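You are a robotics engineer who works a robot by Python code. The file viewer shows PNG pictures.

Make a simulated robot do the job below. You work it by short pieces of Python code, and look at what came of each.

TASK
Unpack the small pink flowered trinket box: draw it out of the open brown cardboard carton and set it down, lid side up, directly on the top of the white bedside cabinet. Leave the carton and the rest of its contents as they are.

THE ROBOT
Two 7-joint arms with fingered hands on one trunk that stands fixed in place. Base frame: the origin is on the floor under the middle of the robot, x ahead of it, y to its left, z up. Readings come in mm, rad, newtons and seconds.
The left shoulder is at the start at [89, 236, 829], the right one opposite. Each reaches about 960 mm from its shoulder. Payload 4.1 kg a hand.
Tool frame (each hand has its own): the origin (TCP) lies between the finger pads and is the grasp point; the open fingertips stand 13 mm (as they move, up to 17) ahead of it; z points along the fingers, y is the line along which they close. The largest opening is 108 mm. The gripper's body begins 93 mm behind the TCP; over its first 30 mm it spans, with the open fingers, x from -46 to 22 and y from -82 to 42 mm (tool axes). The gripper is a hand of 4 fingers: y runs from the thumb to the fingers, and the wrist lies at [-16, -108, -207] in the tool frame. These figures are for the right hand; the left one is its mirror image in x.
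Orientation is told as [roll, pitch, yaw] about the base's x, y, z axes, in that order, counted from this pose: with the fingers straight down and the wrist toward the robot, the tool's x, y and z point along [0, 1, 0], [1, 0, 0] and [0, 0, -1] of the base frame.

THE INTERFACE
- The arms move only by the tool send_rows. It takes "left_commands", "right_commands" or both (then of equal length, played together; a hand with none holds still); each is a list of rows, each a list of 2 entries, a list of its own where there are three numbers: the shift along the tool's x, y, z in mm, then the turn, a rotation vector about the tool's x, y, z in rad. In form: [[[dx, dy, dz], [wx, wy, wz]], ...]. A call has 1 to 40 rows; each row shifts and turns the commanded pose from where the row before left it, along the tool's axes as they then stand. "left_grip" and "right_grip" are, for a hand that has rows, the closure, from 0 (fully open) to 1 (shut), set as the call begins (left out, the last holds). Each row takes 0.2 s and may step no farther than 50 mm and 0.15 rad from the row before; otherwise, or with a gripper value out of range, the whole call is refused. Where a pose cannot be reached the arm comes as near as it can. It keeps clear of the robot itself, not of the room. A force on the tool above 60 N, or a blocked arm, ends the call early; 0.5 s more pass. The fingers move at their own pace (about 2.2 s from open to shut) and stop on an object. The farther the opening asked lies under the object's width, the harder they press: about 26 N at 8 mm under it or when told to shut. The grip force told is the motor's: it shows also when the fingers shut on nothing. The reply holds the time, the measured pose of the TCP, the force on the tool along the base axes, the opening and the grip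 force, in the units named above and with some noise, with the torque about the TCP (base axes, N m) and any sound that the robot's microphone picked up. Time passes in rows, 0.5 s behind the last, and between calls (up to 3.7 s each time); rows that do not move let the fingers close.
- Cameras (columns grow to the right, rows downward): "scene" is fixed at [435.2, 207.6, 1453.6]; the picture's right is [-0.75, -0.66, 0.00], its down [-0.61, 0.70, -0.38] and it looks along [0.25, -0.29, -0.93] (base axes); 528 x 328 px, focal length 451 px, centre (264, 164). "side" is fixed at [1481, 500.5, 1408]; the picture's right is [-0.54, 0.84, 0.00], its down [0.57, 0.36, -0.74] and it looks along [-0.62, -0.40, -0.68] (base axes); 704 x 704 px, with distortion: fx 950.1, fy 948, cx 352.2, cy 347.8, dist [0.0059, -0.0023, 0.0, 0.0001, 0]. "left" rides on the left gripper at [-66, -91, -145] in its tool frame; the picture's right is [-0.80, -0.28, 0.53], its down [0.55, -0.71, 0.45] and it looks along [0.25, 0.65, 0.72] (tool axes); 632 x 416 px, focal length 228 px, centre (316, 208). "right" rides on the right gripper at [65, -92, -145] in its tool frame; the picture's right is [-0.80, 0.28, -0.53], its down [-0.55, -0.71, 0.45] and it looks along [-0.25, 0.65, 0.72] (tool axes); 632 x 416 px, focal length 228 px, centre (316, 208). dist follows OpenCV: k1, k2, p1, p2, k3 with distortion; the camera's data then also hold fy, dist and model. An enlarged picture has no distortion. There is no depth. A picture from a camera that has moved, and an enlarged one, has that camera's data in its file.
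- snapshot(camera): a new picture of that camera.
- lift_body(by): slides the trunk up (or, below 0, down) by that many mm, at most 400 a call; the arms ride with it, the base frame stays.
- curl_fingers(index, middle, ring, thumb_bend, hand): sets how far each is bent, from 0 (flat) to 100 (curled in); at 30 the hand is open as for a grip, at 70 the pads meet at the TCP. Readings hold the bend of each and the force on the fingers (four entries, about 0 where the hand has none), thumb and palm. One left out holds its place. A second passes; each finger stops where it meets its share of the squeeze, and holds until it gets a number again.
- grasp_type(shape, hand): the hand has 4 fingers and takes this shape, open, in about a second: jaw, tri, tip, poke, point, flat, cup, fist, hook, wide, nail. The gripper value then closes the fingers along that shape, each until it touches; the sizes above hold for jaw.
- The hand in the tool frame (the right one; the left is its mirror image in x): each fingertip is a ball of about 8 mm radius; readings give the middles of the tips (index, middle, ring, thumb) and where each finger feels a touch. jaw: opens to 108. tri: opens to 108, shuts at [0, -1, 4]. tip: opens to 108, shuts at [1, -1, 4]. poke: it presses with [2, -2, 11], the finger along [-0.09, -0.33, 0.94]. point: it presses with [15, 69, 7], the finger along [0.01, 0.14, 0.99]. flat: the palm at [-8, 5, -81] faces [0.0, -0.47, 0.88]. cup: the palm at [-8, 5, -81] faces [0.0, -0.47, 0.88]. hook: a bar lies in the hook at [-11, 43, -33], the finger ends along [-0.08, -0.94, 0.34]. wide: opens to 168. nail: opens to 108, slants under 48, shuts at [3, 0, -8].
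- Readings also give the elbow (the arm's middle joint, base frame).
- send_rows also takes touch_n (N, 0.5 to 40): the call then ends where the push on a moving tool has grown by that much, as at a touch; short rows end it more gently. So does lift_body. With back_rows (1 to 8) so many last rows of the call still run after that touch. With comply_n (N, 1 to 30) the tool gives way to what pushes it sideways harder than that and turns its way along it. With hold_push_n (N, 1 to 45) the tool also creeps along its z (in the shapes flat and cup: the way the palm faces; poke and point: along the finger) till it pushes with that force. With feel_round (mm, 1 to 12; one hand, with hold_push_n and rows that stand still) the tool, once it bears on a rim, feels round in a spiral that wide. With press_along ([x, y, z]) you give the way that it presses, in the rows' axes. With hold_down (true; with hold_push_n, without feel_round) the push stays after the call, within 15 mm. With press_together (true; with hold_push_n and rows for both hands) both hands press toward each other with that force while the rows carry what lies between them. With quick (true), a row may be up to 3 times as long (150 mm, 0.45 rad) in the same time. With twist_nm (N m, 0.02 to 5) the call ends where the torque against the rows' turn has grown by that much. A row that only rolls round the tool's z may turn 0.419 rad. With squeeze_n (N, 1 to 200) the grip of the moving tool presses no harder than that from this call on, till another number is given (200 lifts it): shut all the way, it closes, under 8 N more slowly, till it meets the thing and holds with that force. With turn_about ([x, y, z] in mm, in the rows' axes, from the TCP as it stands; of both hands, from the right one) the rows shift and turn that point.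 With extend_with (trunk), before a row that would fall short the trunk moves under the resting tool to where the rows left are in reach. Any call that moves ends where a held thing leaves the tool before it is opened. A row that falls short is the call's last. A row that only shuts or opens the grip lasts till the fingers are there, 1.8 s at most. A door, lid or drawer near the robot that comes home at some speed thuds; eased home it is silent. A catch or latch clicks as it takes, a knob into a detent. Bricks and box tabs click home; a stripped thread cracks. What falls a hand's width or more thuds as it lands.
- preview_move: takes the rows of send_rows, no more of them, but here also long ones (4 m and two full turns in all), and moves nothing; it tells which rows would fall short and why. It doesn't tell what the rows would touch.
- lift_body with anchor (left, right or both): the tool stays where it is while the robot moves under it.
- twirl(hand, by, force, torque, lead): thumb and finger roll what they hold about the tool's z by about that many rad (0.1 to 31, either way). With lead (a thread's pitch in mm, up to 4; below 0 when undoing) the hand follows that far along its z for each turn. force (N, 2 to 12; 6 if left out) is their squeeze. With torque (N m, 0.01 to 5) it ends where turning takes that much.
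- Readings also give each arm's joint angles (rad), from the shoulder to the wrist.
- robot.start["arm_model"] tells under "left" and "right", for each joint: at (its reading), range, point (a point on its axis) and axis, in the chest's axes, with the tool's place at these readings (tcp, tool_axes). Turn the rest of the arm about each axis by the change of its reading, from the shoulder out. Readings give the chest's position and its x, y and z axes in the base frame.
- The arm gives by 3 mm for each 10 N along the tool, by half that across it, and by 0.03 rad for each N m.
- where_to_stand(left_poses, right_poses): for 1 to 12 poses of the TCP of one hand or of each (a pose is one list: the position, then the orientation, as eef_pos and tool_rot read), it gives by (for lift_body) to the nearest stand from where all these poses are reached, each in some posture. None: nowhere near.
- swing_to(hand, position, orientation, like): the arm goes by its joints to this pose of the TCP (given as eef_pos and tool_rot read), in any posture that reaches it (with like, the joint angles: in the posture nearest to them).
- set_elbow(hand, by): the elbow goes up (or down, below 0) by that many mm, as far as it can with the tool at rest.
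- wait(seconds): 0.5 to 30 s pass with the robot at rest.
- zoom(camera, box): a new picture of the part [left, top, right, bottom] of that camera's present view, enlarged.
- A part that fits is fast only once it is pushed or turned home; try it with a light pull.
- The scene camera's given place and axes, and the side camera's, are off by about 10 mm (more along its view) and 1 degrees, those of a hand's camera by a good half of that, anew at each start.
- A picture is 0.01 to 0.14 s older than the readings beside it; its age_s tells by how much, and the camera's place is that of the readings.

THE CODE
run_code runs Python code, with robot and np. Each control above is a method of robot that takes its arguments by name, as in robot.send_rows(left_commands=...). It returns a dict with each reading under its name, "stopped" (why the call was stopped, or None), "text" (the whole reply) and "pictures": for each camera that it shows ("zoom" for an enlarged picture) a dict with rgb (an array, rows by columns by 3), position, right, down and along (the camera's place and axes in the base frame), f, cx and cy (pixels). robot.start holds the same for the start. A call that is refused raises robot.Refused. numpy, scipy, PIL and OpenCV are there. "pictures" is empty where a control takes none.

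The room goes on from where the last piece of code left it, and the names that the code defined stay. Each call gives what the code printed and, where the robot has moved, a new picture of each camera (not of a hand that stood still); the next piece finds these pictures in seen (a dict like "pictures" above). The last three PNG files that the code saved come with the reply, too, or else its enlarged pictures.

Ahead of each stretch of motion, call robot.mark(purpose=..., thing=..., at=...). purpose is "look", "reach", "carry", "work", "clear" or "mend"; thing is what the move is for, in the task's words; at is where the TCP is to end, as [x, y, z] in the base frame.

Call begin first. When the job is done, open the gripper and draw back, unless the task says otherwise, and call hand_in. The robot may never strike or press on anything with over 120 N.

Request:
begin()

```text
The code runs in /workdir/runs/start0.
time: 0.0
left_eef_pos: [598.4, 165.3, 747.5]
left_tool_rot: [0.001, 0.002, 0.0]
left_contact_force: [0.7, 0.9, -0.3]
left_torque: [-0.01, 0.01, 0.02]
left_gripper_width: 108.1
left_grip_force: 0.0
left_shape: jaw
left_bend: [30.0, 30.0, 30.0, 30.0]
left_finger forces: [0.1, 0.0, 0.0, 0.1, 0.0, 0.1]
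left_fingertips: [[-8.5, 61.1, 4.1], [10.3, 62.5, 4.2], [28.5, 62.2, 0.3], [7.4, -60.6, 1.8]]
left_joint angles: [1.063, 0.782, -0.536, 2.243, 0.935, -2.016, 1.194]
left_elbow: [404.8, 434.4, 735.8]
right_eef_pos: [563.7, -370.3, 734.5]
right_tool_rot: [0.0, 0.001, -0.002]
right_contact_force: [-0.2, 0.1, 0.3]
right_torque: [0.03, -0.02, -0.02]
right_gripper_width: 107.7
right_grip_force: 0.1
right_shape: jaw
right_bend: [30.0, 30.0, 30.0, 30.0]
right_finger forces: [0.1, 0.1, 0.0, 0.1, 0.0, 0.1]
right_fingertips: [[9.4, 60.3, 4.2], [-9.9, 62.2, 3.7], [-28.2, 62.3, 0.3], [-6.8, -60.9, 1.9]]
right_joint angles: [0.846, 1.525, -0.445, 1.908, -1.763, 1.349, -2.525]
right_elbow: [212.5, -599.0, 861.0]
trunk travel left (down, up): [-325.0, 615.0]
chest position: [2.3, -0.8, 818.3]
chest axes: [[1.0, 0.0, -0.0038], [0.0, 1.0, 0.001], [0.0038, -0.001, 1.0]]
at 0 s; pictures: scene, right, left, side
```

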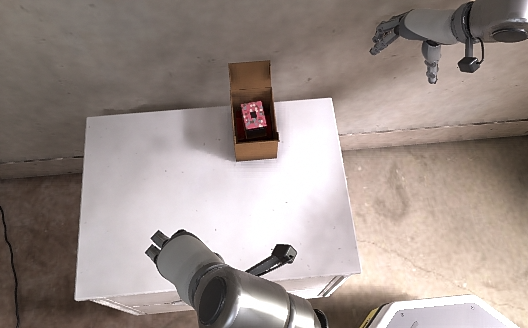

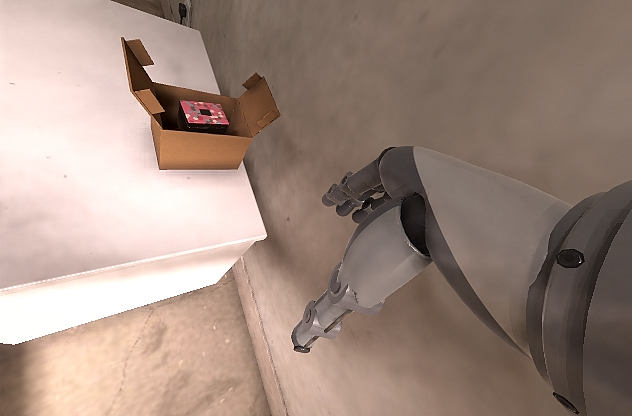

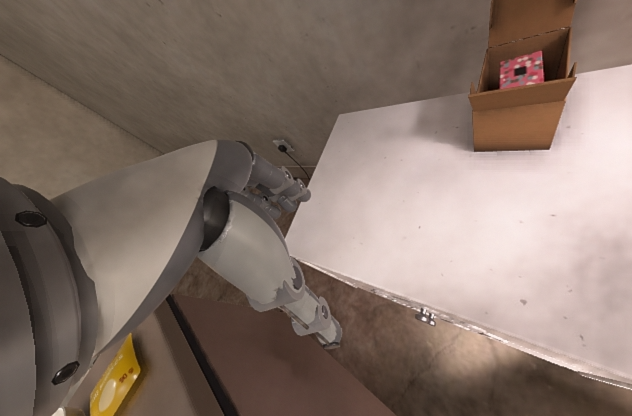

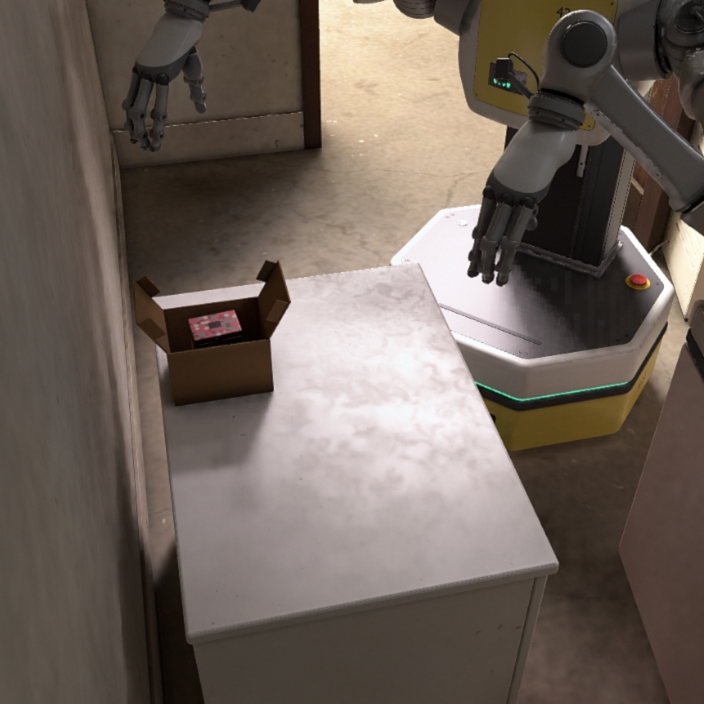

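```python
from PIL import Image
import json
S=robot.start
print(S.keys())
for k,p in S['pictures'].items():
    print(k,{a:b for a,b in p.items() if a!='rgb'})
Z={}
Z['scene']=robot.zoom(camera='scene',box=[205,55,305,170])['pictures']['zoom']
Z['side']=robot.zoom(camera='side',box=[125,245,305,425])['pictures']['zoom']
Z['right']=robot.zoom(camera='right',box=[110,25,290,185])['pictures']['zoom']
Z['left']=robot.zoom(camera='left',box=[450,0,600,160])['pictures']['zoom']
for k,p in Z.items():
    print(k,p['rgb'].shape,{a:b for a,b in p.items() if a!='rgb'})
    Image.fromarray(p['rgb']).save(f'z_{k}.png')
print(S['arm_model'])
```

```text
dict_keys(['stopped', 'text', 'time', 'left_eef_pos', 'left_tool_rot', 'left_contact_force', 'left_torque', 'left_gripper_width', 'left_grip_force', 'left_shape', 'left_bend', 'left_finger forces', 'left_fingertips', 'left_joint angles', 'left_elbow', 'right_eef_pos', 'right_tool_rot', 'right_contact_force', 'right_torque', 'right_gripper_width', 'right_grip_force', 'right_shape', 'right_bend', 'right_finger forces', 'right_fingertips', 'right_joint angles', 'right_elbow', 'trunk travel left (down, up)', 'chest position', 'chest axes', 'pictures', 'arm_model'])
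scene {'position': array([ 435.2,  207.6, 1453.6]), 'right': array([-0.7532, -0.6578,  0.    ]), 'down': array([-0.6085,  0.6967, -0.3799]), 'along': array([ 0.2499, -0.2861, -0.925 ]), 'f': 450.6, 'cx': 264.0, 'cy': 164.0, 'age_s': 0.072}
right {'position': array([ 471.9, -306.4,  880.3]), 'right': array([ 0.2834, -0.7986,  0.531 ]), 'down': array([-0.7059, -0.5486, -0.4482]), 'along': array([ 0.6492, -0.2478, -0.7191]), 'f': 227.9, 'cx': 316.0, 'cy': 208.0, 'age_s': 0.022}
left {'position': array([506.9, 101.8, 892.1]), 'right': array([-0.2829, -0.7977, -0.5325]), 'down': array([-0.7071,  0.5486, -0.4461]), 'along': array([ 0.648 ,  0.2503, -0.7193]), 'f': 227.9, 'cx': 316.0, 'cy': 208.0, 'age_s': 0.036}
side {'position': array([1481. ,  500.5, 1408. ]), 'right': array([-0.5397,  0.8419,  0.    ]), 'down': array([ 0.5688,  0.3646, -0.7373]), 'along': array([-0.6207, -0.3979, -0.6756]), 'f': 950.1, 'cx': 352.2, 'cy': 347.8, 'fy': 948.0, 'dist': array([ 0.0059, -0.0023,  0.    ,  0.0001,  0.    ]), 'model': 'radial', 'age_s': 0.102}
scene (328, 528, 3) {'position': array([ 435.2,  207.6, 1453.6]), 'right': array([-0.7532, -0.6578,  0.    ]), 'down': array([-0.6085,  0.6967, -0.3799]), 'along': array([ 0.2499, -0.2861, -0.925 ]), 'f': 1285.2, 'cx': 289.7, 'cy': 310.9, 'age_s': 0.072}
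side (704, 704, 3) {'position': array([1481. ,  500.5, 1408. ]), 'right': array([-0.5397,  0.8419,  0.    ]), 'down': array([ 0.5688,  0.3646, -0.7373]), 'along': array([-0.6207, -0.3979, -0.6756]), 'f': 3707.8, 'cx': 887.2, 'cy': 401.8, 'age_s': 0.102}
right (416, 632, 3) {'position': array([ 471.9, -306.4,  880.3]), 'right': array([ 0.2834, -0.7986,  0.531 ]), 'down': array([-0.7059, -0.5486, -0.4482]), 'along': array([ 0.6492, -0.2478, -0.7191]), 'f': 592.6, 'cx': 617.6, 'cy': 475.8, 'age_s': 0.022}
left (416, 632, 3) {'position': array([506.9, 101.8, 892.1]), 'right': array([-0.2829, -0.7977, -0.5325]), 'down': array([-0.7071,  0.5486, -0.4461]), 'along': array([ 0.648 ,  0.2503, -0.7193]), 'f': 592.6, 'cx': -189.6, 'cy': 540.8, 'age_s': 0.036}
{'left': {'at': [1.06378, 0.78173, -0.53494, 2.24345, 0.93567, -2.01498, 1.19433], 'range': [[-1.15192, 2.96706], [-0.40143, 2.56563], [-2.56563, 2.56563], [0.03491, 2.51327], [-2.86234, 2.86234], [-2.00713, 2.00713], [-3.00197, 3.00197]], 'point': [[66.9, 166.5, 0.4], [85.9, 236.7, 11.1], [175.0, 302.2, -20.1], [402.5, 435.3, -77.9], [434.3, 348.5, -17.8], [483.3, 184.1, 141.0], [516.6, 184.1, 97.2]], 'axis': [[0.0011, -0.9556, -0.2946], [0.4825, -0.2575, 0.8372], [-0.7757, -0.5696, 0.2718], [0.104, -0.5402, -0.8351], [-0.0037, 0.8394, -0.5434], [-0.739, -0.3684, -0.5641], [-0.6068, 0.0, 0.7949]], 'slides': [False, False, False, False, False, False, False], 'tcp': [592.8, 167.8, -65.3], 'tool_axes': [[-0.0007, 1.0, -0.0005], [1.0, 0.0007, 0.0062], [0.0062, -0.0005, -1.0]]}, 'right': {'at': [0.84666, 1.52455, -0.44576, 1.90747, -1.76278, 1.34914, -2.52549], 'range': [[-1.15192, 2.96706], [-0.40143, 2.56563], [-2.56563, 2.56563], [0.03491, 2.51327], [-2.86234, 2.86234], [-2.00713, 2.00713], [-3.00197, 3.00197]], 'point': [[66.9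, -164.9, 0.7], [83.2, -236.3, 7.9], [112.3, -347.1, 15.3], [208.8, -597.6, 43.8], [306.6, -563.9, 81.9], [448.6, -384.1, 128.1], [482.0, -384.1, 84.4]], 'axis': [[-0.0011, -0.9551, 0.2964], [-0.6598, -0.2221, -0.7179], [0.2539, -0.965, 0.0651], [-0.3537, -0.03, 0.9349], [0.7658, 0.5646, 0.3078], [-0.4597, 0.8154, -0.3518], [0.607, -0.0007, -0.7947]], 'slides': [False, False, False, False, False, False, False], 'tcp': [558.2, -368.1, -78.2], 'tool_axes': [[-0.0006, 1.0, -0.0013], [1.0, 0.0006, 0.0065], [0.0065, -0.0013, -1.0]]}}
at 0 s; pictures: z_side.png, z_right.png, z_left.png
```

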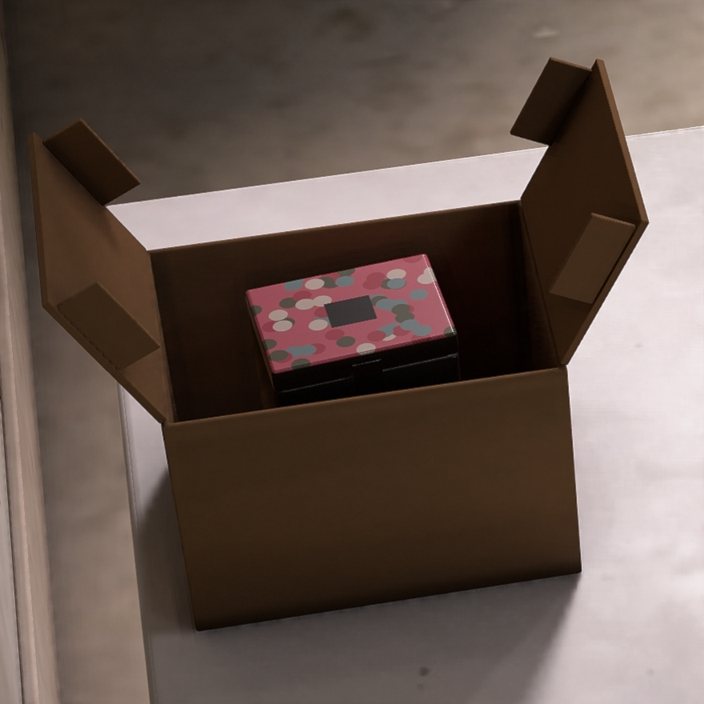

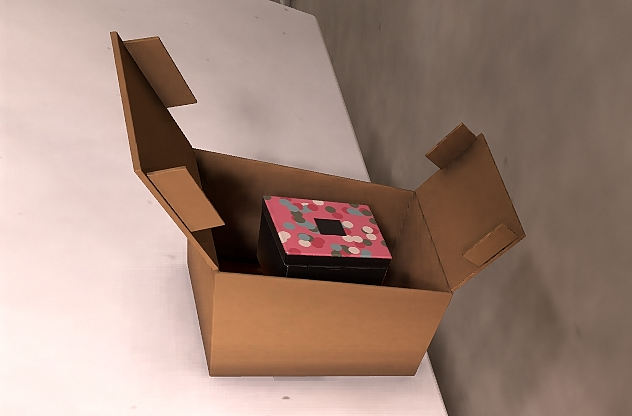

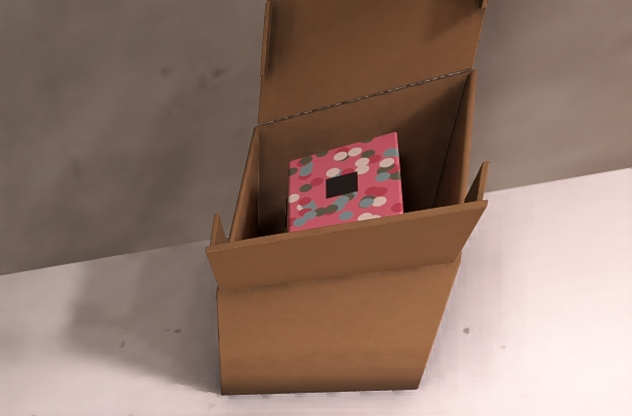

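```python
Z['scene2']=robot.zoom(camera='scene',box=[220,85,295,165])['pictures']['zoom']
Z['side2']=robot.zoom(camera='side',box=[160,285,280,405])['pictures']['zoom']
Z['right2']=robot.zoom(camera='right',box=[150,80,255,150])['pictures']['zoom']
def save(p,name,g=1.0,s=1):
    a=(255*(p['rgb']/255.)**g).astype(np.uint8)
    im=Image.fromarray(a)
    if s!=1: im=im.resize((int(im.width*s),int(im.height*s)),Image.LANCZOS)
    im.save(name)
save(Z['scene2'],'a.png',0.55,2);save(Z['side2'],'b.png',0.5,1.5);save(Z['right2'],'c.png',0.55,2)
for k in ['scene2','side2','right2']:print(k,{a:b for a,b in Z[k].items() if a in('f','cx','cy')})
```

```text
scene2 {'f': 1847.4, 'cx': 290.6, 'cy': 323.9}
side2 {'f': 5563.0, 'cx': 1125.7, 'cy': 368.4}
right2 {'f': 1354.6, 'cx': 990.5, 'cy': 760.7}
at 0 s; pictures: a.png, b.png, c.png
```

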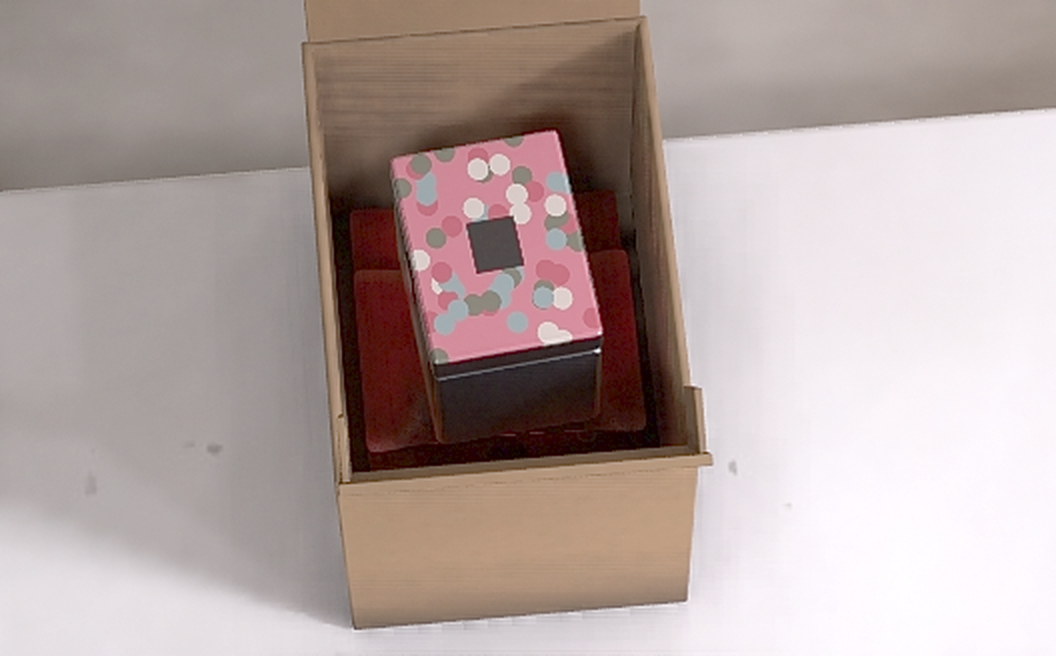

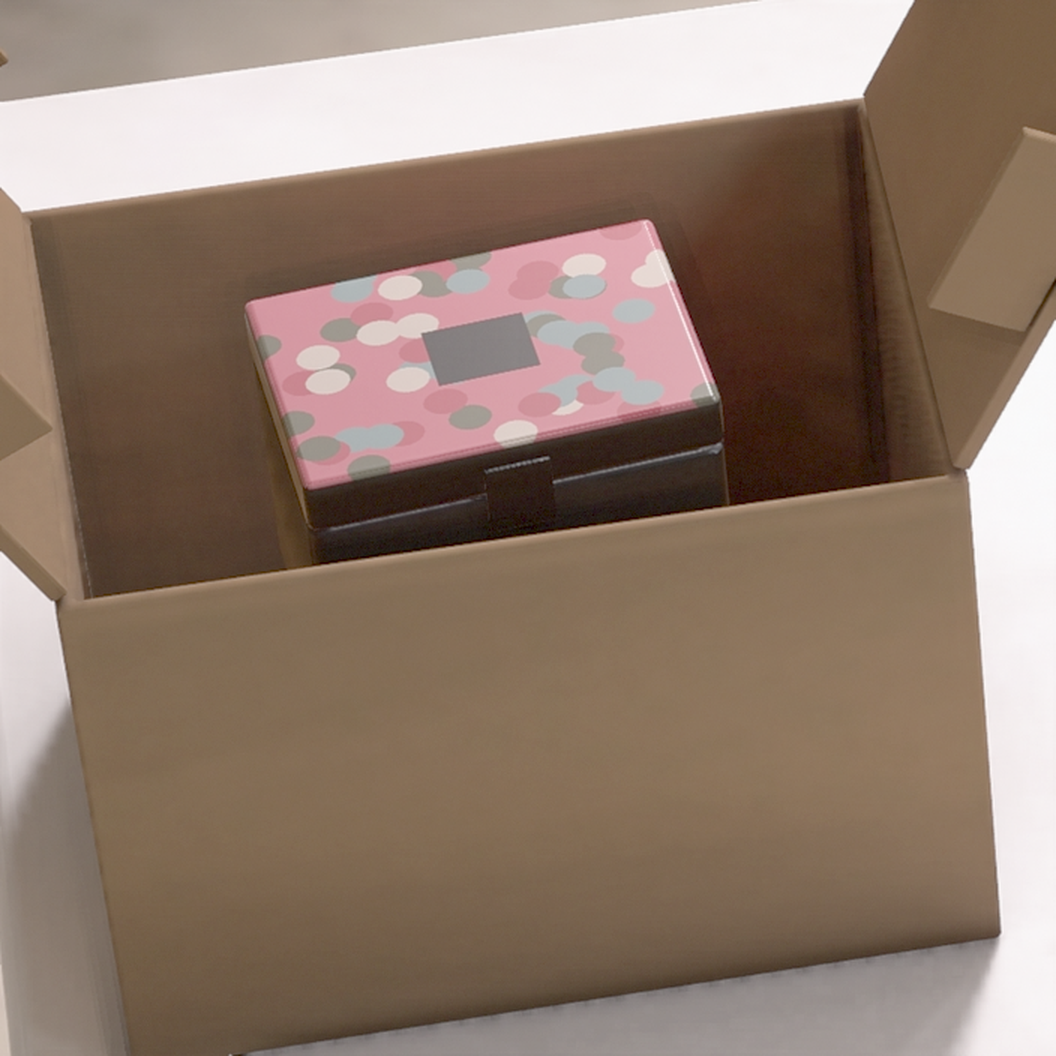

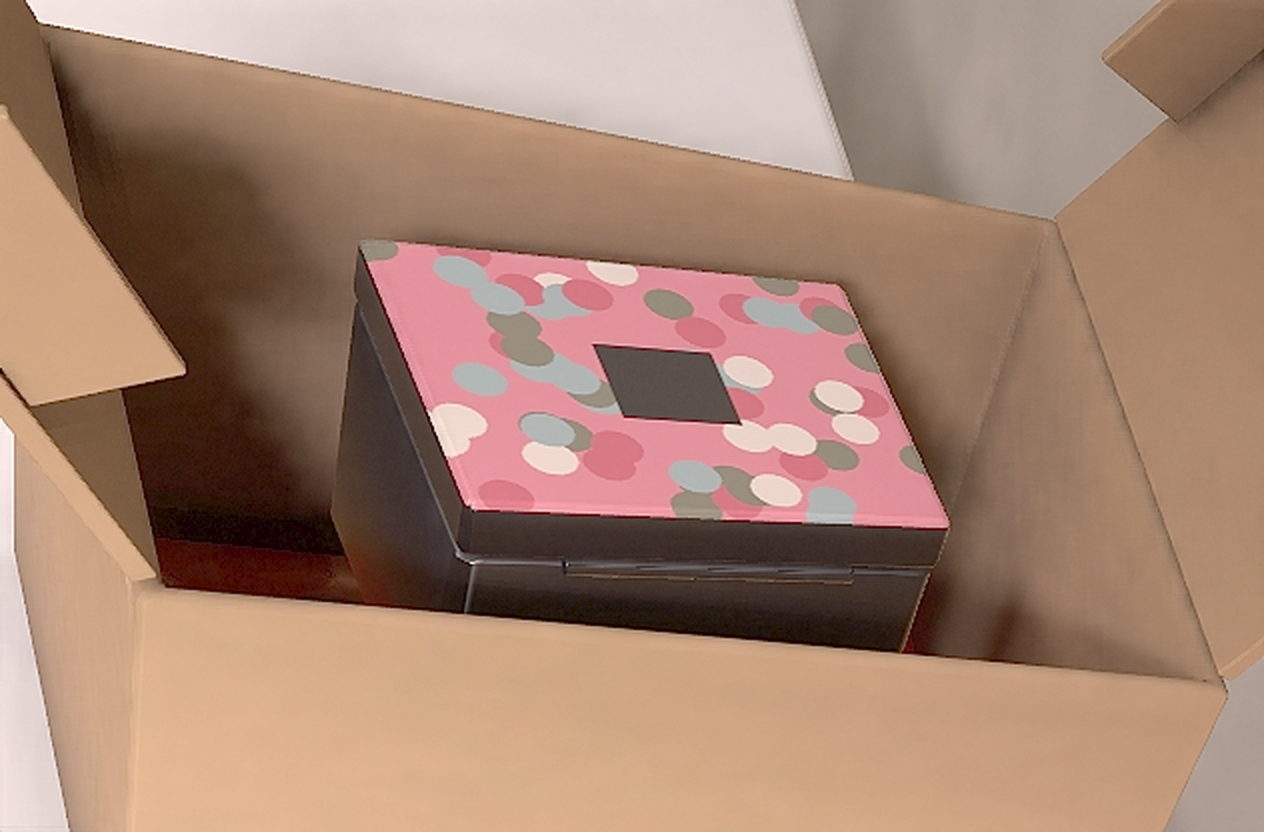

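```python
from scipy.optimize import least_squares
from scipy.spatial.transform import Rotation as Rot
P0=S['pictures']
views={'scene2':(Z['scene2'],2,'scene'),'side2':(Z['side2'],1.5,'side'),'right2':(Z['right2'],2,'right'),'left':(Z['left'],1,'left'),
'side':(Z['side'],1,'side'),'right':(Z['right'],1,'right'),'scene0':(P0['scene'],1,'scene'),'side0':(P0['side'],1,'side'),'right0':(P0['right'],1,'right'),'left0':(P0['left'],1,'left')}
obs={
'A':{'scene2':(391,158),'side2':(305,490),'right2':(840,283),'left':(290,161)},
'B':{'scene2':(556,129),'side2':(246,301),'right2':(948,527),'left':(397,131)},
'C':{'scene2':(602,335),'side2':(652,218),'right2':(470,509)},
'D':{'scene2':(432,365),'side2':(720,400),'right2':(360,240)},
'sqA':{'scene2':(467,223),'side2':(440,386),'right2':(709,353),'left':(326,179)},
'sqB':{'scene2':(513,215),'side2':(422,333),'right2':(741,424),'left':(357,171)},
'sqC':{'scene2':(524,266),'side2':(523,312),'right2':(624,417),'left':(358,191)},
'sqD':{'scene2':(477,274),'side2':(541,365),'right2':(594,344),'left':(326,199)},
'rimFL':{'scene2':(303,43),'side2':(60,602),'right2':(1056,219),'left':(256,126)},
'rimFR':{'scene2':(647,17),'side2':(28,212),'right2':(1227,685),'left':(474,69)},
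'rimNR':{'side2':(864,98),'right2':(140,585),'left':(461,259)},
'rimNL':{'side2':(966,472),'right2':(42,22),'left':(218,291)},
'botNL':{'scene2':(355,629),'side':(581,572),'left':(221,394)},
'botNR':{'scene2':(688,600),'right':(210,376),'left':(418,388)},
'flapNL':{'side':(648,222),'right':(112,32),'left':(207,249),'scene2':(337,487)},
'flapNR':{'side':(600,60),'right':(135,171),'left':(487,203),'scene2':(712,460)},
'flapFL':{'side':(44,304),'right':(482,134),'scene0':(229,63.5)},
'flapFR':{'side':(32,133),'right':(525,236),'scene0':(270,60.5)},
'cabFL':{'scene0':(87,117),'side0':(187,638),'left0':(339,114),'right0':(199,30)},
'cabFR':{'scene0':(331,98),'right0':(267,236)},
'cabNR':{'scene0':(360,272),'side0':(419,264)},
'cabNL':{'scene0':(75,298),'side0':(558,565),'left0':(286,255)},
'seamD':{'scene2':(436,379),'side2':(722,447),'right2':(356,296)},
'seamC':{'scene2':(600,351),'right2':(466,560)},
}
cams=['scene','side','right','left']
def proj(p,X,d=np.zeros(6),s=1):
    R=np.array([p['right'],p['down'],p['along']])@Rot.from_rotvec(d[3:]).as_matrix().T
    v=(np.asarray(X,float)-p['position']-d[:3])@R.T
    return np.stack([v[...,0]/v[...,2]*p['f']+p['cx'],v[...,1]/v[...,2]*p['f']+p['cy']],-1)*s
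def solve(obs,views,cams,sig):
    names=list(obs)
    def res(x):
        r=[]
        D=x[:6*len(cams)].reshape(-1,6);X=x[6*len(cams):].reshape(-1,3)
        for i,n in enumerate(names):
            for v,uv in obs[n].items():
                p,s,c=views[v]
                r+=list((proj(p,X[i],D[cams.index(c)],s)-uv)/(1.2*s if not v.endswith('0') else 1.2))
        for i,c in enumerate(cams):
            r+=list(D[i,:3]/sig[c][0])+list(D[i,3:]/sig[c][1])
        return np.array(r)
    x0=np.r_[np.zeros(6*len(cams)),np.tile([750,-100,550.],len(names))]
    o=least_squares(res,x0,loss='soft_l1',x_scale='jac')
    D=o.x[:6*len(cams)].reshape(-1,6);X=o.x[6*len(cams):].reshape(-1,3)
    for i,n in enumerate(names):
        print(n,X[i].round(1),[ (v,np.round(proj(views[v][0],X[i],D[cams.index(views[v][2])],views[v][1])-uv,1).tolist()) for v,uv in obs[n].items()])
    print(D.round(3))
    return dict(zip(names,X)),dict(zip(cams,D))
sig={'scene':(8,.012),'side':(8,.012),'right':(4,.007),'left':(4,.007)}
X,D=solve(obs,views,cams,sig)
for a,b in [('A','B'),('D','C'),('A','D'),('B','C'),('rimFL','rimFR'),('rimNL','rimNR'),('rimFL','rimNL'),('rimFR','rimNR')]:
    d=X[a]-X[b];print(a,b,np.linalg.norm(d).round(1),np.degrees(np.arctan2(d[1],d[0])).round(1))
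```

```text
A [ 810.3 -161.9  590.8] [('scene2', [-0.4, 0.3]), ('side2', [0.2, -0.8]), ('right2', [1.2, 0.7]), ('left', [-1.4, 0.6])]
B [ 781.3 -197.2  590.8] [('scene2', [1.5, 1.8]), ('side2', [0.4, 0.1]), ('right2', [2.1, -0.6]), ('left', [-0.2, 0.2])]
C [ 732.3 -157.5  590.5] [('scene2', [1.7, -1.1]), ('side2', [-1.2, 0.3]), ('right2', [-2.4, -0.3])]
D [ 761.  -122.4  590.5] [('scene2', [1.8, -1.9]), ('side2', [0.2, 0.5]), ('right2', [-0.3, -0.3])]
sqA [ 781.4 -159.5  591.2] [('scene2', [-0.6, 0.5]), ('side2', [0.3, -0.3]), ('right2', [1.0, 0.1]), ('left', [-0.1, 0.3])]
sqB [ 773.4 -169.4  591.3] [('scene2', [0.6, 0.3]), ('side2', [0.1, 0.2]), ('right2', [0.2, -0.3]), ('left', [0.1, -0.0])]
sqC [ 761.3 -159.7  591.2] [('scene2', [0.7, -0.6]), ('side2', [-0.5, 0.3]), ('right2', [-1.2, -0.2]), ('left', [0.1, -0.2])]
sqD [ 769.5 -149.8  591.1] [('scene2', [-0.2, -0.6]), ('side2', [-0.4, 0.2]), ('right2', [-1.4, 0.1]), ('left', [0.3, -0.4])]
rimFL [ 850.8 -174.   593.1] [('scene2', [3.7, -1.0]), ('side2', [1.6, 1.0]), ('right2', [2.1, -0.6]), ('left', [-0.0, -0.5])]
rimFR [ 784.8 -238.8  592.7] [('scene2', [-1.5, 2.1]), ('side2', [-7.7, -0.9]), ('right2', [-8.1, 0.3]), ('left', [0.1, 0.0])]
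rimNR [ 691.9 -145.   592.5] [('side2', [7.6, -1.2]), ('right2', [3.4, 1.2]), ('left', [-3.6, -0.1])]
rimNL [756.7 -80.3 592.4] [('side2', [-2.1, 1.1]), ('right2', [-19.0, -0.5]), ('left', [2.2, -1.2])]
botNL [758.  -79.  498.3] [('scene2', [-1.4, -0.9]), ('side', [0.2, 0.0]), ('left', [0.8, 0.2])]
botNR [ 691.1 -145.5  497.9] [('scene2', [-0.7, 1.5]), ('right', [0.4, -0.3]), ('left', [0.4, -0.1])]
flapNL [734.9 -59.3 648.9] [('side', [-1.0, -0.8]), ('right', [0.2, 0.0]), ('left', [-0.3, 0.6]), ('scene2', [-0.8, 2.7])]
flapNR [ 670.9 -123.2  648.7] [('side', [1.4, 0.1]), ('right', [1.1, -0.1]), ('left', [0.7, 0.2]), ('scene2', [-2.1, -0.5])]
flapFL [ 871.5 -196.3  649.5] [('side', [0.3, 0.0]), ('right', [1.0, 0.1]), ('scene0', [-0.7, 0.1])]
flapFR [ 806.7 -260.   649.2] [('side', [-0.2, -0.0]), ('right', [-0.4, -0.1]), ('scene0', [0.6, 0.3])]
cabFL [1113.9   63.2  497.8] [('scene0', [-0.6, -0.2]), ('side0', [0.2, -0.3]), ('left0', [-0.6, 0.9]), ('right0', [1.1, 0.6])]
cabFR [ 692.4 -359.2  492.6] [('scene0', [0.1, 0.3]), ('right0', [0.2, -0.1])]
cabNR [394.  -55.4 495. ] [('scene0', [-0.0, 0.1]), ('side0', [-0.1, -0.0])]
cabNL [808.3 360.8 488.5] [('scene0', [2.3, 1.7]), ('side0', [-0.3, 0.2]), ('left0', [-3.2, -1.5])]
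seamD [ 761.2 -122.7  581.2] [('scene2', [-0.5, -0.6]), ('side2', [0.5, -0.1]), ('right2', [0.4, 0.2])]
seamC [ 733.7 -157.6  580.3] [('scene2', [-0.5, -1.9]), ('right2', [-0.7, 0.4])]
[[ 5.312e+00 -6.274e+00 -4.253e+00 -1.400e-02 -1.300e-02 -2.400e-02]
 [ 6.872e+00  7.074e+00  1.630e-01 -7.000e-03  1.200e-02 -7.000e-03]
 [-1.387e+00  4.200e+00  9.040e-01  1.300e-02 -4.000e-03  5.000e-03]
 [-1.144e+00 -4.492e+00  1.700e-02  0.000e+00  0.000e+00  1.000e-03]]
A B 45.6 50.5
D C 45.4 50.8
A D 63.2 -38.7
B C 63.0 -39.0
rimFL rimFR 92.5 44.5
rimNL rimNR 91.6 45.0
rimFL rimNL 132.8 -44.9
rimFR rimNR 132.0 -45.3
at 0 s; pictures: none, as the robot has not moved
```

```python
Z['h1']=robot.zoom(camera='side',box=[100,20,240,160])['pictures']['zoom']
Z['h2']=robot.zoom(camera='scene',box=[360,0,490,95])['pictures']['zoom']
Z['h3']=robot.zoom(camera='side',box=[430,130,600,300])['pictures']['zoom']
save(Z['h1'],'a.png',0.6,1.5);save(Z['h2'],'b.png',0.6,2);save(Z['h3'],'c.png',0.6,1.5)
def ray(p,uv,d=np.zeros(6),s=1):
    R=np.array([p['right'],p['down'],p['along']])@Rot.from_rotvec(d[3:]).as_matrix().T
    v=np.array([(uv[0]/s-p['cx'])/p['f'],(uv[1]/s-p['cy'])/p['f'],1])@R
    return p['position']+d[:3],v/np.linalg.norm(v)
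def onz(p,uv,z,d=np.zeros(6),s=1):
    o,v=ray(p,uv,d,s);return o+v*(z-o[2])/v[2]
UV=lambda p:np.array([(p[0]-p[1])/2**.5,(p[0]+p[1])/2**.5,p[2]])
for z in (560,550,540,530,520): print(z,proj(Z['scene2'],[*X['D'][:2],z],D['scene'],2).round(),proj(Z['scene2'],[*X['C'][:2],z],D['scene'],2).round())
for n in X: print(n,UV(X[n]).round(1))
# wall foot
for uv in [(345,165),(520,135),(10,188)]: print(UV(onz(P0['scene'],uv,0,D['scene'])))
for uv in [(135,400),(150,650),(122,200)]: print(UV(onz(P0['side'],uv,0,D['side'])))
```

```text
560 [438. 416.] [603. 387.]
550 [439. 433.] [603. 404.]
540 [441. 449.] [603. 421.]
530 [442. 465.] [603. 437.]
520 [443. 481.] [602. 453.]
A [687.5 458.5 590.8]
B [691.9 413.  590.8]
C [629.2 406.4 590.5]
D [624.7 451.6 590.5]
sqA [665.3 439.8 591.2]
sqB [666.7 427.  591.3]
sqC [651.2 425.4 591.2]
sqD [650.  438.2 591.1]
rimFL [724.6 478.6 593.1]
rimFR [723.8 386.1 592.7]
rimNR [591.8 386.7 592.5]
rimNL [591.8 478.3 592.4]
botNL [591.8 480.1 498.3]
botNR [591.6 385.8 497.9]
flapNL [561.6 477.7 648.9]
flapNR [561.5 387.3 648.7]
flapFL [755.  477.5 649.5]
flapFR [754.3 386.6 649.2]
cabFL [743.  832.3 497.8]
cabFR [743.6 235.6 492.6]
cabNR [317.8 239.5 495. ]
cabNL [316.4 826.6 488.5]
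seamD [625.  451.5 581.2]
seamC [630.2 407.4 580.3]
[765.41708307 115.52937238   0.        ]
[ 824.20092057 -531.73157544    0.        ]
[ 785.55759858 1273.02476796    0.        ]
[824.38996668 -68.25262601   0.        ]
[831.93628933 525.17705495   0.        ]
[ 817.10111623 -848.79676307    0.        ]
at 0 s; pictures: a.png, b.png, c.png
```

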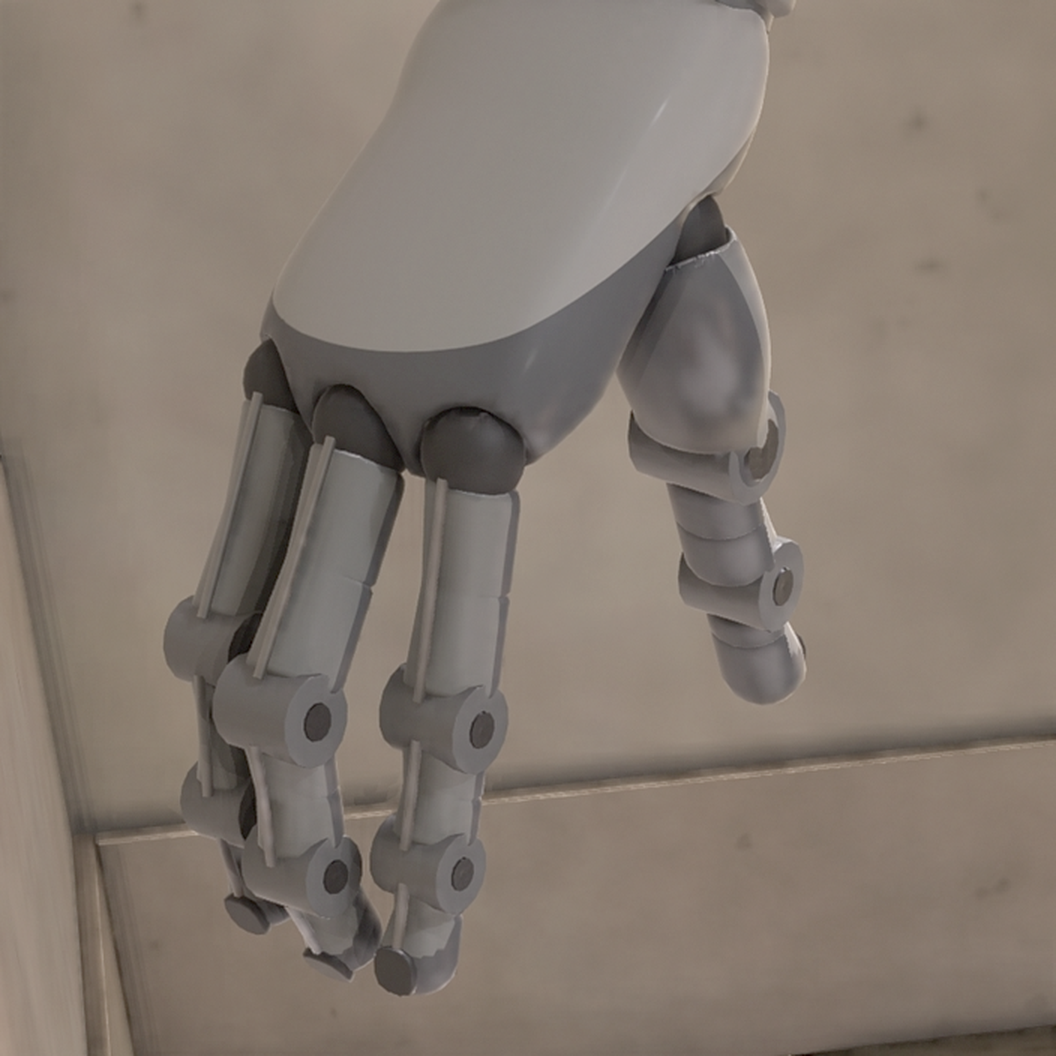

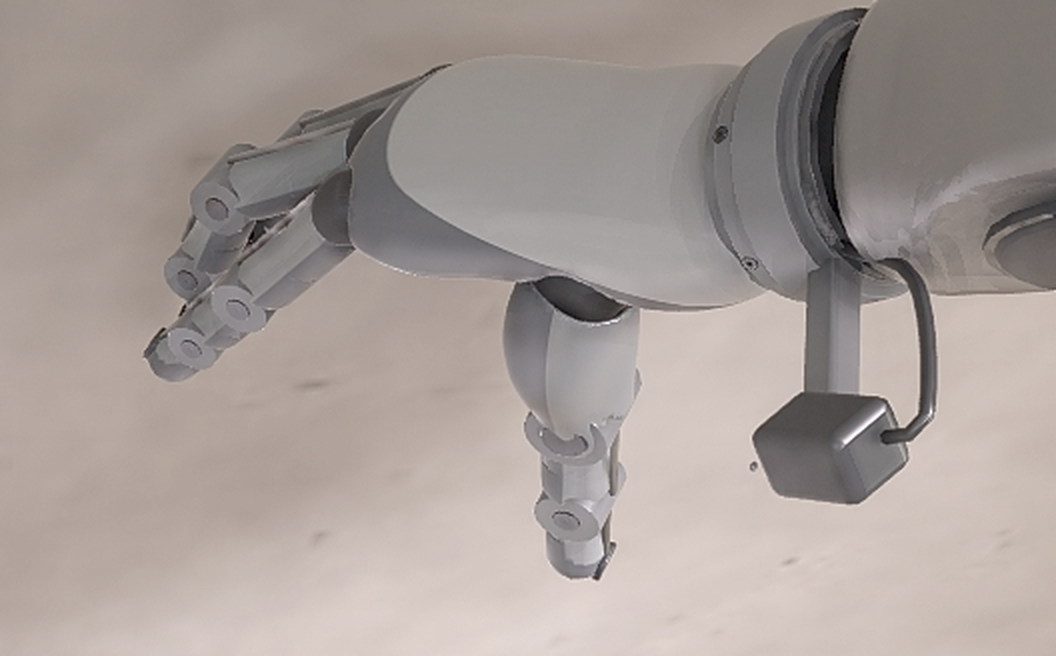

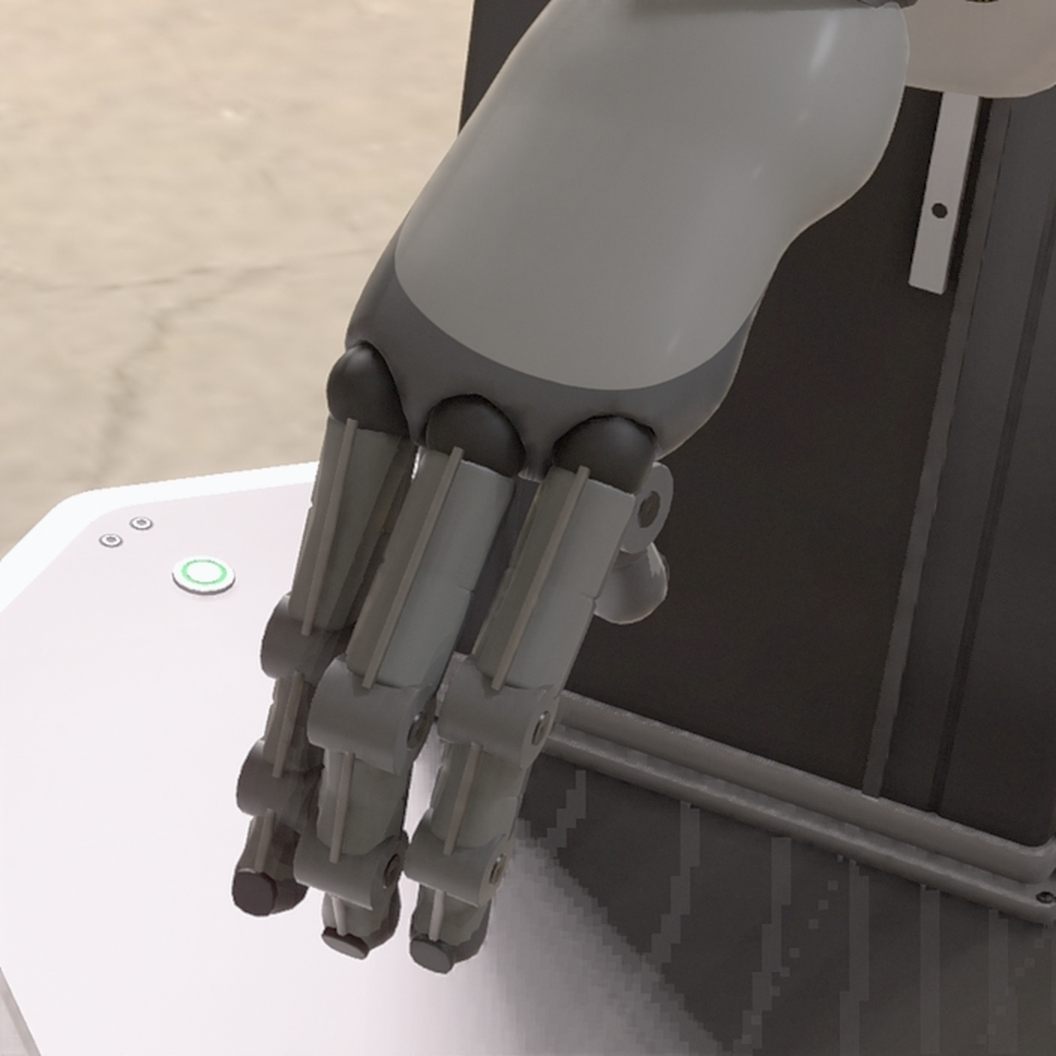

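```python
R0=np.array([[0,1,0],[1,0,0],[0,0,-1.]]).T
def Rt(rpy): return Rot.from_euler('xyz',rpy).as_matrix()@R0
views['h1']=(Z['h1'],1.5,'side');views['h2']=(Z['h2'],2,'scene');views['h3']=(Z['h3'],1.5,'side')
def tri(o):
    A=np.zeros((3,3));b=np.zeros(3)
    for v,uv in o.items():
        p,s,c=views[v];o_,d=ray(p,uv,D[c],s);M=np.eye(3)-np.outer(d,d);A+=M;b+=M@o_
    return np.linalg.solve(A,b)
H={'iPIP':((483,728),(231,310)),'iDIP':((462,873),(188,349)),'mPIP':((317,721),(217,209)),'mDIP':((336,875),(186,280)),'tIP':((783,586),(566,521)),'itip':((420,955),(172,358)),'ttip':((760,660),(577,552)),'iMCP':((473,458),(345,208)),'tMCP':((760,445),(567,432))}
Rr=Rt(S['right_tool_rot']);pr=np.array(S['right_eef_pos'])
for n,(a,b) in H.items():
    print(n,(Rr.T@(tri({'h1':a,'h2':b})-pr)).round(1))
for t in S['right_fingertips']:
    w=pr+Rr@t;print(t,proj(Z['h1'],w,D['side'],1.5).round(),proj(Z['h2'],w,D['scene'],2).round())
Rl=Rt(S['left_tool_rot']);pl=np.array(S['left_eef_pos'])
for t in S['left_fingertips']:
    w=pl+Rl@t;print(t,proj(Z['h3'],w,D['side'],1.5).round())
def rows_to(p0,Ra,targets):
    rows=[];p=np.array(p0,float);R=Ra
    for q,Rq in targets:
        rows.append([(R.T@(np.array(q)-p)).tolist(),Rot.from_matrix(R.T@Rq).as_rotvec().tolist()]);p=np.array(q,float);R=Rq
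    return rows
Rg=Rt([0,0,np.radians(-39)])
for h,p,R in (('left',pl,Rl),('right',pr,Rr)):
    r=robot.preview_move(**{h+'_commands':rows_to(p,R,[([771,-160,720],Rg),([771,-160,572],Rg),([771,-160,730],Rg),([720,0,730],Rg),([720,0,525],Rg)])})
    print(h,r['text'])
```

```text
iPIP [ 20.4  51.4 -36.4]
iDIP [ 17.9  59.9 -10. ]
mPIP [ -1.1  71.9 -41.1]
mDIP [ -0.9  73.5 -10.4]
tIP [  5.  -51.3 -16.4]
itip [10.1 66.   6.7]
ttip [ -7.1 -56.4   5.6]
iMCP [ 11.5  35.4 -80.9]
tMCP [ 11.5 -41.1 -52.4]
[9.4, 60.3, 4.2] [438. 931.] [193. 359.]
[-9.9, 62.2, 3.7] [353. 905.] [226. 312.]
[-28.2, 62.3, 0.3] [276. 863.] [265. 264.]
[-6.8, -60.9, 1.9] [779. 638.] [597. 549.]
[-8.5, 61.1, 4.1] [292. 848.]
[10.3, 62.5, 4.2] [379. 884.]
[28.5, 62.2, 0.3] [471. 899.]
[7.4, -60.6, 1.8] [640. 553.]
left every row is in reach
left fingertips at the last pose, as now bent (base frame): [[762.0, -44.0, 523.0], [774.0, -29.0, 523.0], [786.0, -15.0, 527.0], [677.0, 46.0, 525.0]]
right every row is in reach
right fingertips at the last pose, as now bent (base frame): [[772.0, -29.0, 522.0], [760.0, -45.0, 522.0], [749.0, -59.0, 526.0], [667.0, 35.0, 524.0]]
at 0 s; pictures: scene, side
```

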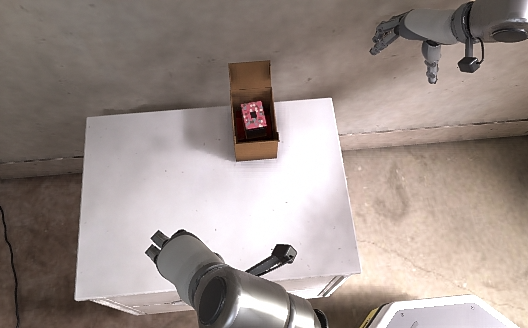

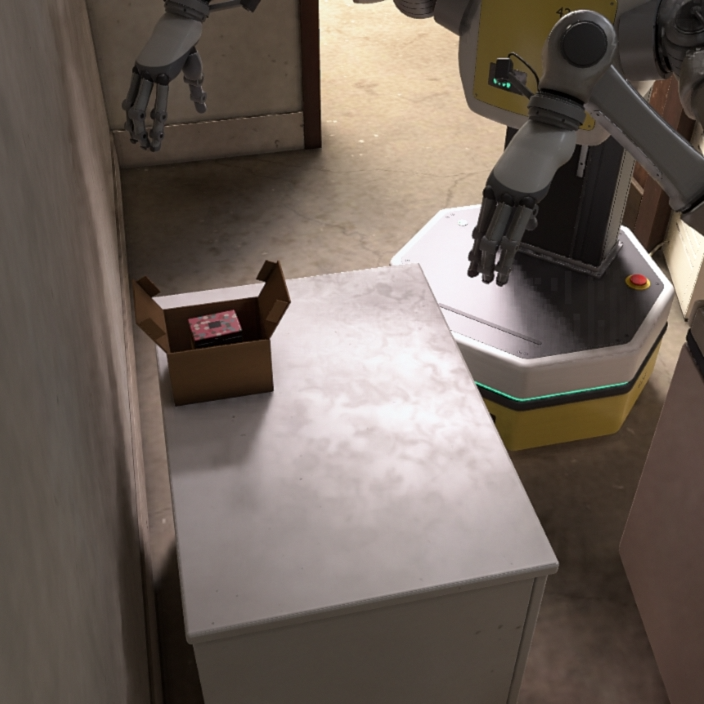

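```python
def solve(obs,views,cams,sig,known={},verbose=True):
    names=list(obs)
    def res(x):
        r=[]
        D=x[:6*len(cams)].reshape(-1,6);X=x[6*len(cams):].reshape(-1,3)
        for i,n in enumerate(names):
            for v,uv in obs[n].items():
                p,s,c=views[v]
                w=(1.2*s if not v.endswith('0') else 1.2)*(2 if n[:3] in('rim','bot') else 1)*(2.5 if n in known else 1)
                r+=list((proj(p,X[i],D[cams.index(c)],s)-uv)/w)
            if n in known: r+=list((X[i]-known[n])/0.7)
        for i,c in enumerate(cams):
            r+=list(D[i,:3]/sig[c][0])+list(D[i,3:]/sig[c][1])
        return np.array(r)
    x0=np.r_[np.zeros(6*len(cams)),np.concatenate([known.get(n,X.get(n,[750,-100,550.])) for n in names])]
    o=least_squares(res,x0,loss='soft_l1',x_scale='jac')
    Dd=o.x[:6*len(cams)].reshape(-1,6);Xx=o.x[6*len(cams):].reshape(-1,3)
    if verbose:
      for i,n in enumerate(names):
        print(n,Xx[i].round(1),UV(Xx[i]).round(1)[:2],[ (v,np.round(proj(views[v][0],Xx[i],Dd[cams.index(views[v][2])],views[v][1])-uv,1).tolist()) for v,uv in obs[n].items()])
    print(Dd.round(3))
    return dict(zip(names,Xx)),dict(zip(cams,Dd))
ft=np.array(S['right_fingertips']);fl=np.array(S['left_fingertips'])
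known={'ri':pr+Rr@ft[0],'rm':pr+Rr@ft[1],'rt':pr+Rr@ft[3],'li':pl+Rl@fl[0],'lm':pl+Rl@fl[1],'lr':pl+Rl@fl[2],'lt':pl+Rl@fl[3]}
obs.update({'ri':{'h1':(420,955),'h2':(172,358)},'rm':{'h1':(343,935)},'rt':{'h1':(762,660),'h2':(575,552)},'li':{'h3':(272,875)},'lm':{'h3':(361,913)},'lr':{'h3':(452,928)},'lt':{'h3':(625,582)}})
X,D=solve(obs,views,cams,sig,known)
def onv(p,uv,vv,d,s=1):
    o,r=ray(p,uv,d,s);n=np.array([1,1,0])/2**.5
    return o+r*(vv-o@n)/(r@n)
c=(X['A']+X['B']+X['C']+X['D'])/4;print('centre',c,UV(c))
vl=UV(X['flapNL'])[1];vr=UV(X['flapNR'])[1]
for nm,pts,vv in [('FL',[(97,282),(160,346),(124,368),(57,306)],vl),('FR',[(81,119),(140,184),(105,204),(45,143)],vr),('NL',[(593,213),(635,222),(592,303),(550,292)],vl),('NR',[(552,58),(592,68),(548,145),(511,132)],vr)]:
    print(nm,[(UV(onv(Z['side'],q,vv,D['side']))-UV(c)).round().tolist() for q in pts])
```

```text
A [ 804.6 -162.1  593. ] [683.6 454.4] [('scene2', [-0.1, 0.1]), ('side2', [0.3, -0.6]), ('right2', [1.1, 0.6]), ('left', [-1.2, 0.6])]
B [ 775.7 -197.3  593.1] [688. 409.] [('scene2', [1.4, 2.2]), ('side2', [0.4, 0.1]), ('right2', [2.2, -0.6]), ('left', [-0.3, 0.1])]
C [ 726.6 -157.6  592.8] [625.3 402.3] [('scene2', [1.0, -0.8]), ('side2', [-1.2, 0.2]), ('right2', [-2.0, -0.2])]
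D [ 755.2 -122.5  592.8] [620.6 447.4] [('scene2', [1.7, -2.1]), ('side2', [0.1, 0.5]), ('right2', [-0.5, -0.3])]
sqA [ 775.7 -159.6  593.4] [661.4 435.7] [('scene2', [-0.7, 0.6]), ('side2', [0.3, -0.2]), ('right2', [1.0, 0.0]), ('left', [0.0, 0.2])]
sqB [ 767.7 -169.5  593.5] [662.7 422.9] [('scene2', [0.5, 0.5]), ('side2', [0.1, 0.2]), ('right2', [0.3, -0.3]), ('left', [0.1, -0.1])]
sqC [ 755.6 -159.8  593.5] [647.3 421.3] [('scene2', [0.5, -0.4]), ('side2', [-0.4, 0.3]), ('right2', [-1.1, -0.1]), ('left', [0.2, -0.3])]
sqD [ 763.8 -149.9  593.4] [646.1 434.1] [('scene2', [-0.4, -0.6]), ('side2', [-0.4, 0.3]), ('right2', [-1.4, 0.1]), ('left', [0.4, -0.4])]
rimFL [ 845.2 -174.1  595.2] [720.8 474.5] [('scene2', [4.3, -1.4]), ('side2', [1.6, 1.4]), ('right2', [1.9, -1.2]), ('left', [0.1, -0.5])]
rimFR [ 779.1 -238.9  595. ] [719.8 382. ] [('scene2', [-1.5, 3.3]), ('side2', [-6.8, -1.4]), ('right2', [-8.8, 0.4]), ('left', [-0.0, 0.0])]
rimNR [ 686.2 -145.2  595. ] [587.9 382.6] [('side2', [7.2, -1.9]), ('right2', [5.0, 2.1]), ('left', [-3.5, -0.4])]
rimNL [751.1 -80.5 594.7] [588.  474.2] [('side2', [-4.5, 1.7]), ('right2', [-16.3, -0.7]), ('left', [2.5, -1.8])]
botNL [751.9 -79.2 500.1] [587.7 475.7] [('scene2', [-2.7, -0.9]), ('side', [0.2, -0.0]), ('left', [1.3, 0.5])]
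botNR [ 685.  -145.8  500.1] [587.5 381.3] [('scene2', [-2.3, 2.1]), ('right', [0.5, -0.2]), ('left', [0.9, -0.3])]
flapNL [729.1 -59.2 651.4] [557.5 473.7] [('side', [-1.1, -0.4]), ('right', [-0.0, -0.2]), ('left', [-0.1, 0.5]), ('scene2', [-0.4, 1.7])]
flapNR [ 665.2 -123.1  651.3] [557.4 383.3] [('side', [1.6, -0.1]), ('right', [1.2, 0.1]), ('left', [0.5, 0.0]), ('scene2', [-2.3, -0.1])]
flapFL [ 866.  -196.4  651.8] [751.2 473.4] [('side', [0.4, 0.1]), ('right', [1.1, 0.0]), ('scene0', [-0.4, 0.0])]
flapFR [ 801.3 -260.1  651.7] [750.5 382.7] [('side', [-0.2, -0.0]), ('right', [-0.4, -0.1]), ('scene0', [0.7, 0.4])]
cabFL [1107.8   63.1  498.4] [738.7 828. ] [('scene0', [-0.6, -0.6]), ('side0', [0.3, -0.2]), ('left0', [-0.3, 1.1]), ('right0', [0.8, 0.4])]
cabFR [ 686.  -359.8  496.2] [739.5 230.6] [('scene0', [0.1, 0.4]), ('right0', [0.3, -0.2])]
cabNR [386.6 -56.6 496.2] [313.4 233.4] [('scene0', [-0.1, 0.3]), ('side0', [-0.3, -0.1])]
cabNL [801.3 361.4 489.9] [311.  822.2] [('scene0', [1.8, 1.5]), ('side0', [-0.3, 0.2]), ('left0', [-3.0, -1.2])]
seamD [ 755.4 -122.8  583.4] [621.  447.3] [('scene2', [-0.7, -0.7]), ('side2', [0.4, -0.1]), ('right2', [0.3, 0.4])]
seamC [ 727.8 -157.7  582.9] [626.2 403.1] [('scene2', [-0.4, -1.7]), ('right2', [-0.6, 0.4])]
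ri [ 624.2 -361.1  730.4] [696.7 186. ] [('h1', [1.0, 0.8]), ('h2', [2.4, 1.3])]
rm [ 625.8 -379.9  730.4] [711.1 173.8] [('h1', [-3.6, -2.8])]
rt [ 502.8 -377.1  732.8] [622.2  88.8] [('h1', [1.9, 1.2]), ('h2', [-0.6, -2.0])]
li [659.5 156.6 743.3] [355.6 577.1] [('h3', [1.3, 0.7])]
lm [660.9 175.6 743.2] [343.2 591.5] [('h3', [0.1, 0.1])]
lr [660.6 193.7 747.1] [330.1 604.1] [('h3', [0.5, -0.2])]
lt [537.9 172.8 745.7] [258.1 502.5] [('h3', [-0.6, -1.7])]
[[ 2.321e+00 -2.557e+00 -2.060e-01 -1.900e-02 -8.000e-03 -2.200e-02]
 [ 1.208e+00  8.394e+00  4.494e+00 -6.000e-03  1.100e-02 -6.000e-03]
 [-6.605e+00  5.115e+00  5.023e+00  9.000e-03 -1.000e-03  4.000e-03]
 [-6.722e+00 -4.067e+00  3.198e+00 -0.000e+00  2.000e-03  2.000e-03]]
centre [ 765.54197402 -159.874741    592.91151089] [654.36843461 428.27140761 592.91151089]
FL [[79.0, 45.0, 65.0], [64.0, 45.0, 35.0], [76.0, 45.0, 28.0], [93.0, 45.0, 58.0]]
FR [[79.0, -45.0, 62.0], [64.0, -45.0, 32.0], [77.0, -45.0, 25.0], [92.0, -45.0, 54.0]]
NL [[-79.0, 45.0, 65.0], [-93.0, 45.0, 59.0], [-77.0, 45.0, 27.0], [-64.0, 45.0, 35.0]]
NR [[-80.0, -45.0, 62.0], [-93.0, -45.0, 56.0], [-76.0, -45.0, 25.0], [-64.0, -45.0, 33.0]]
at 0 s; pictures: none, as the robot has not moved
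```

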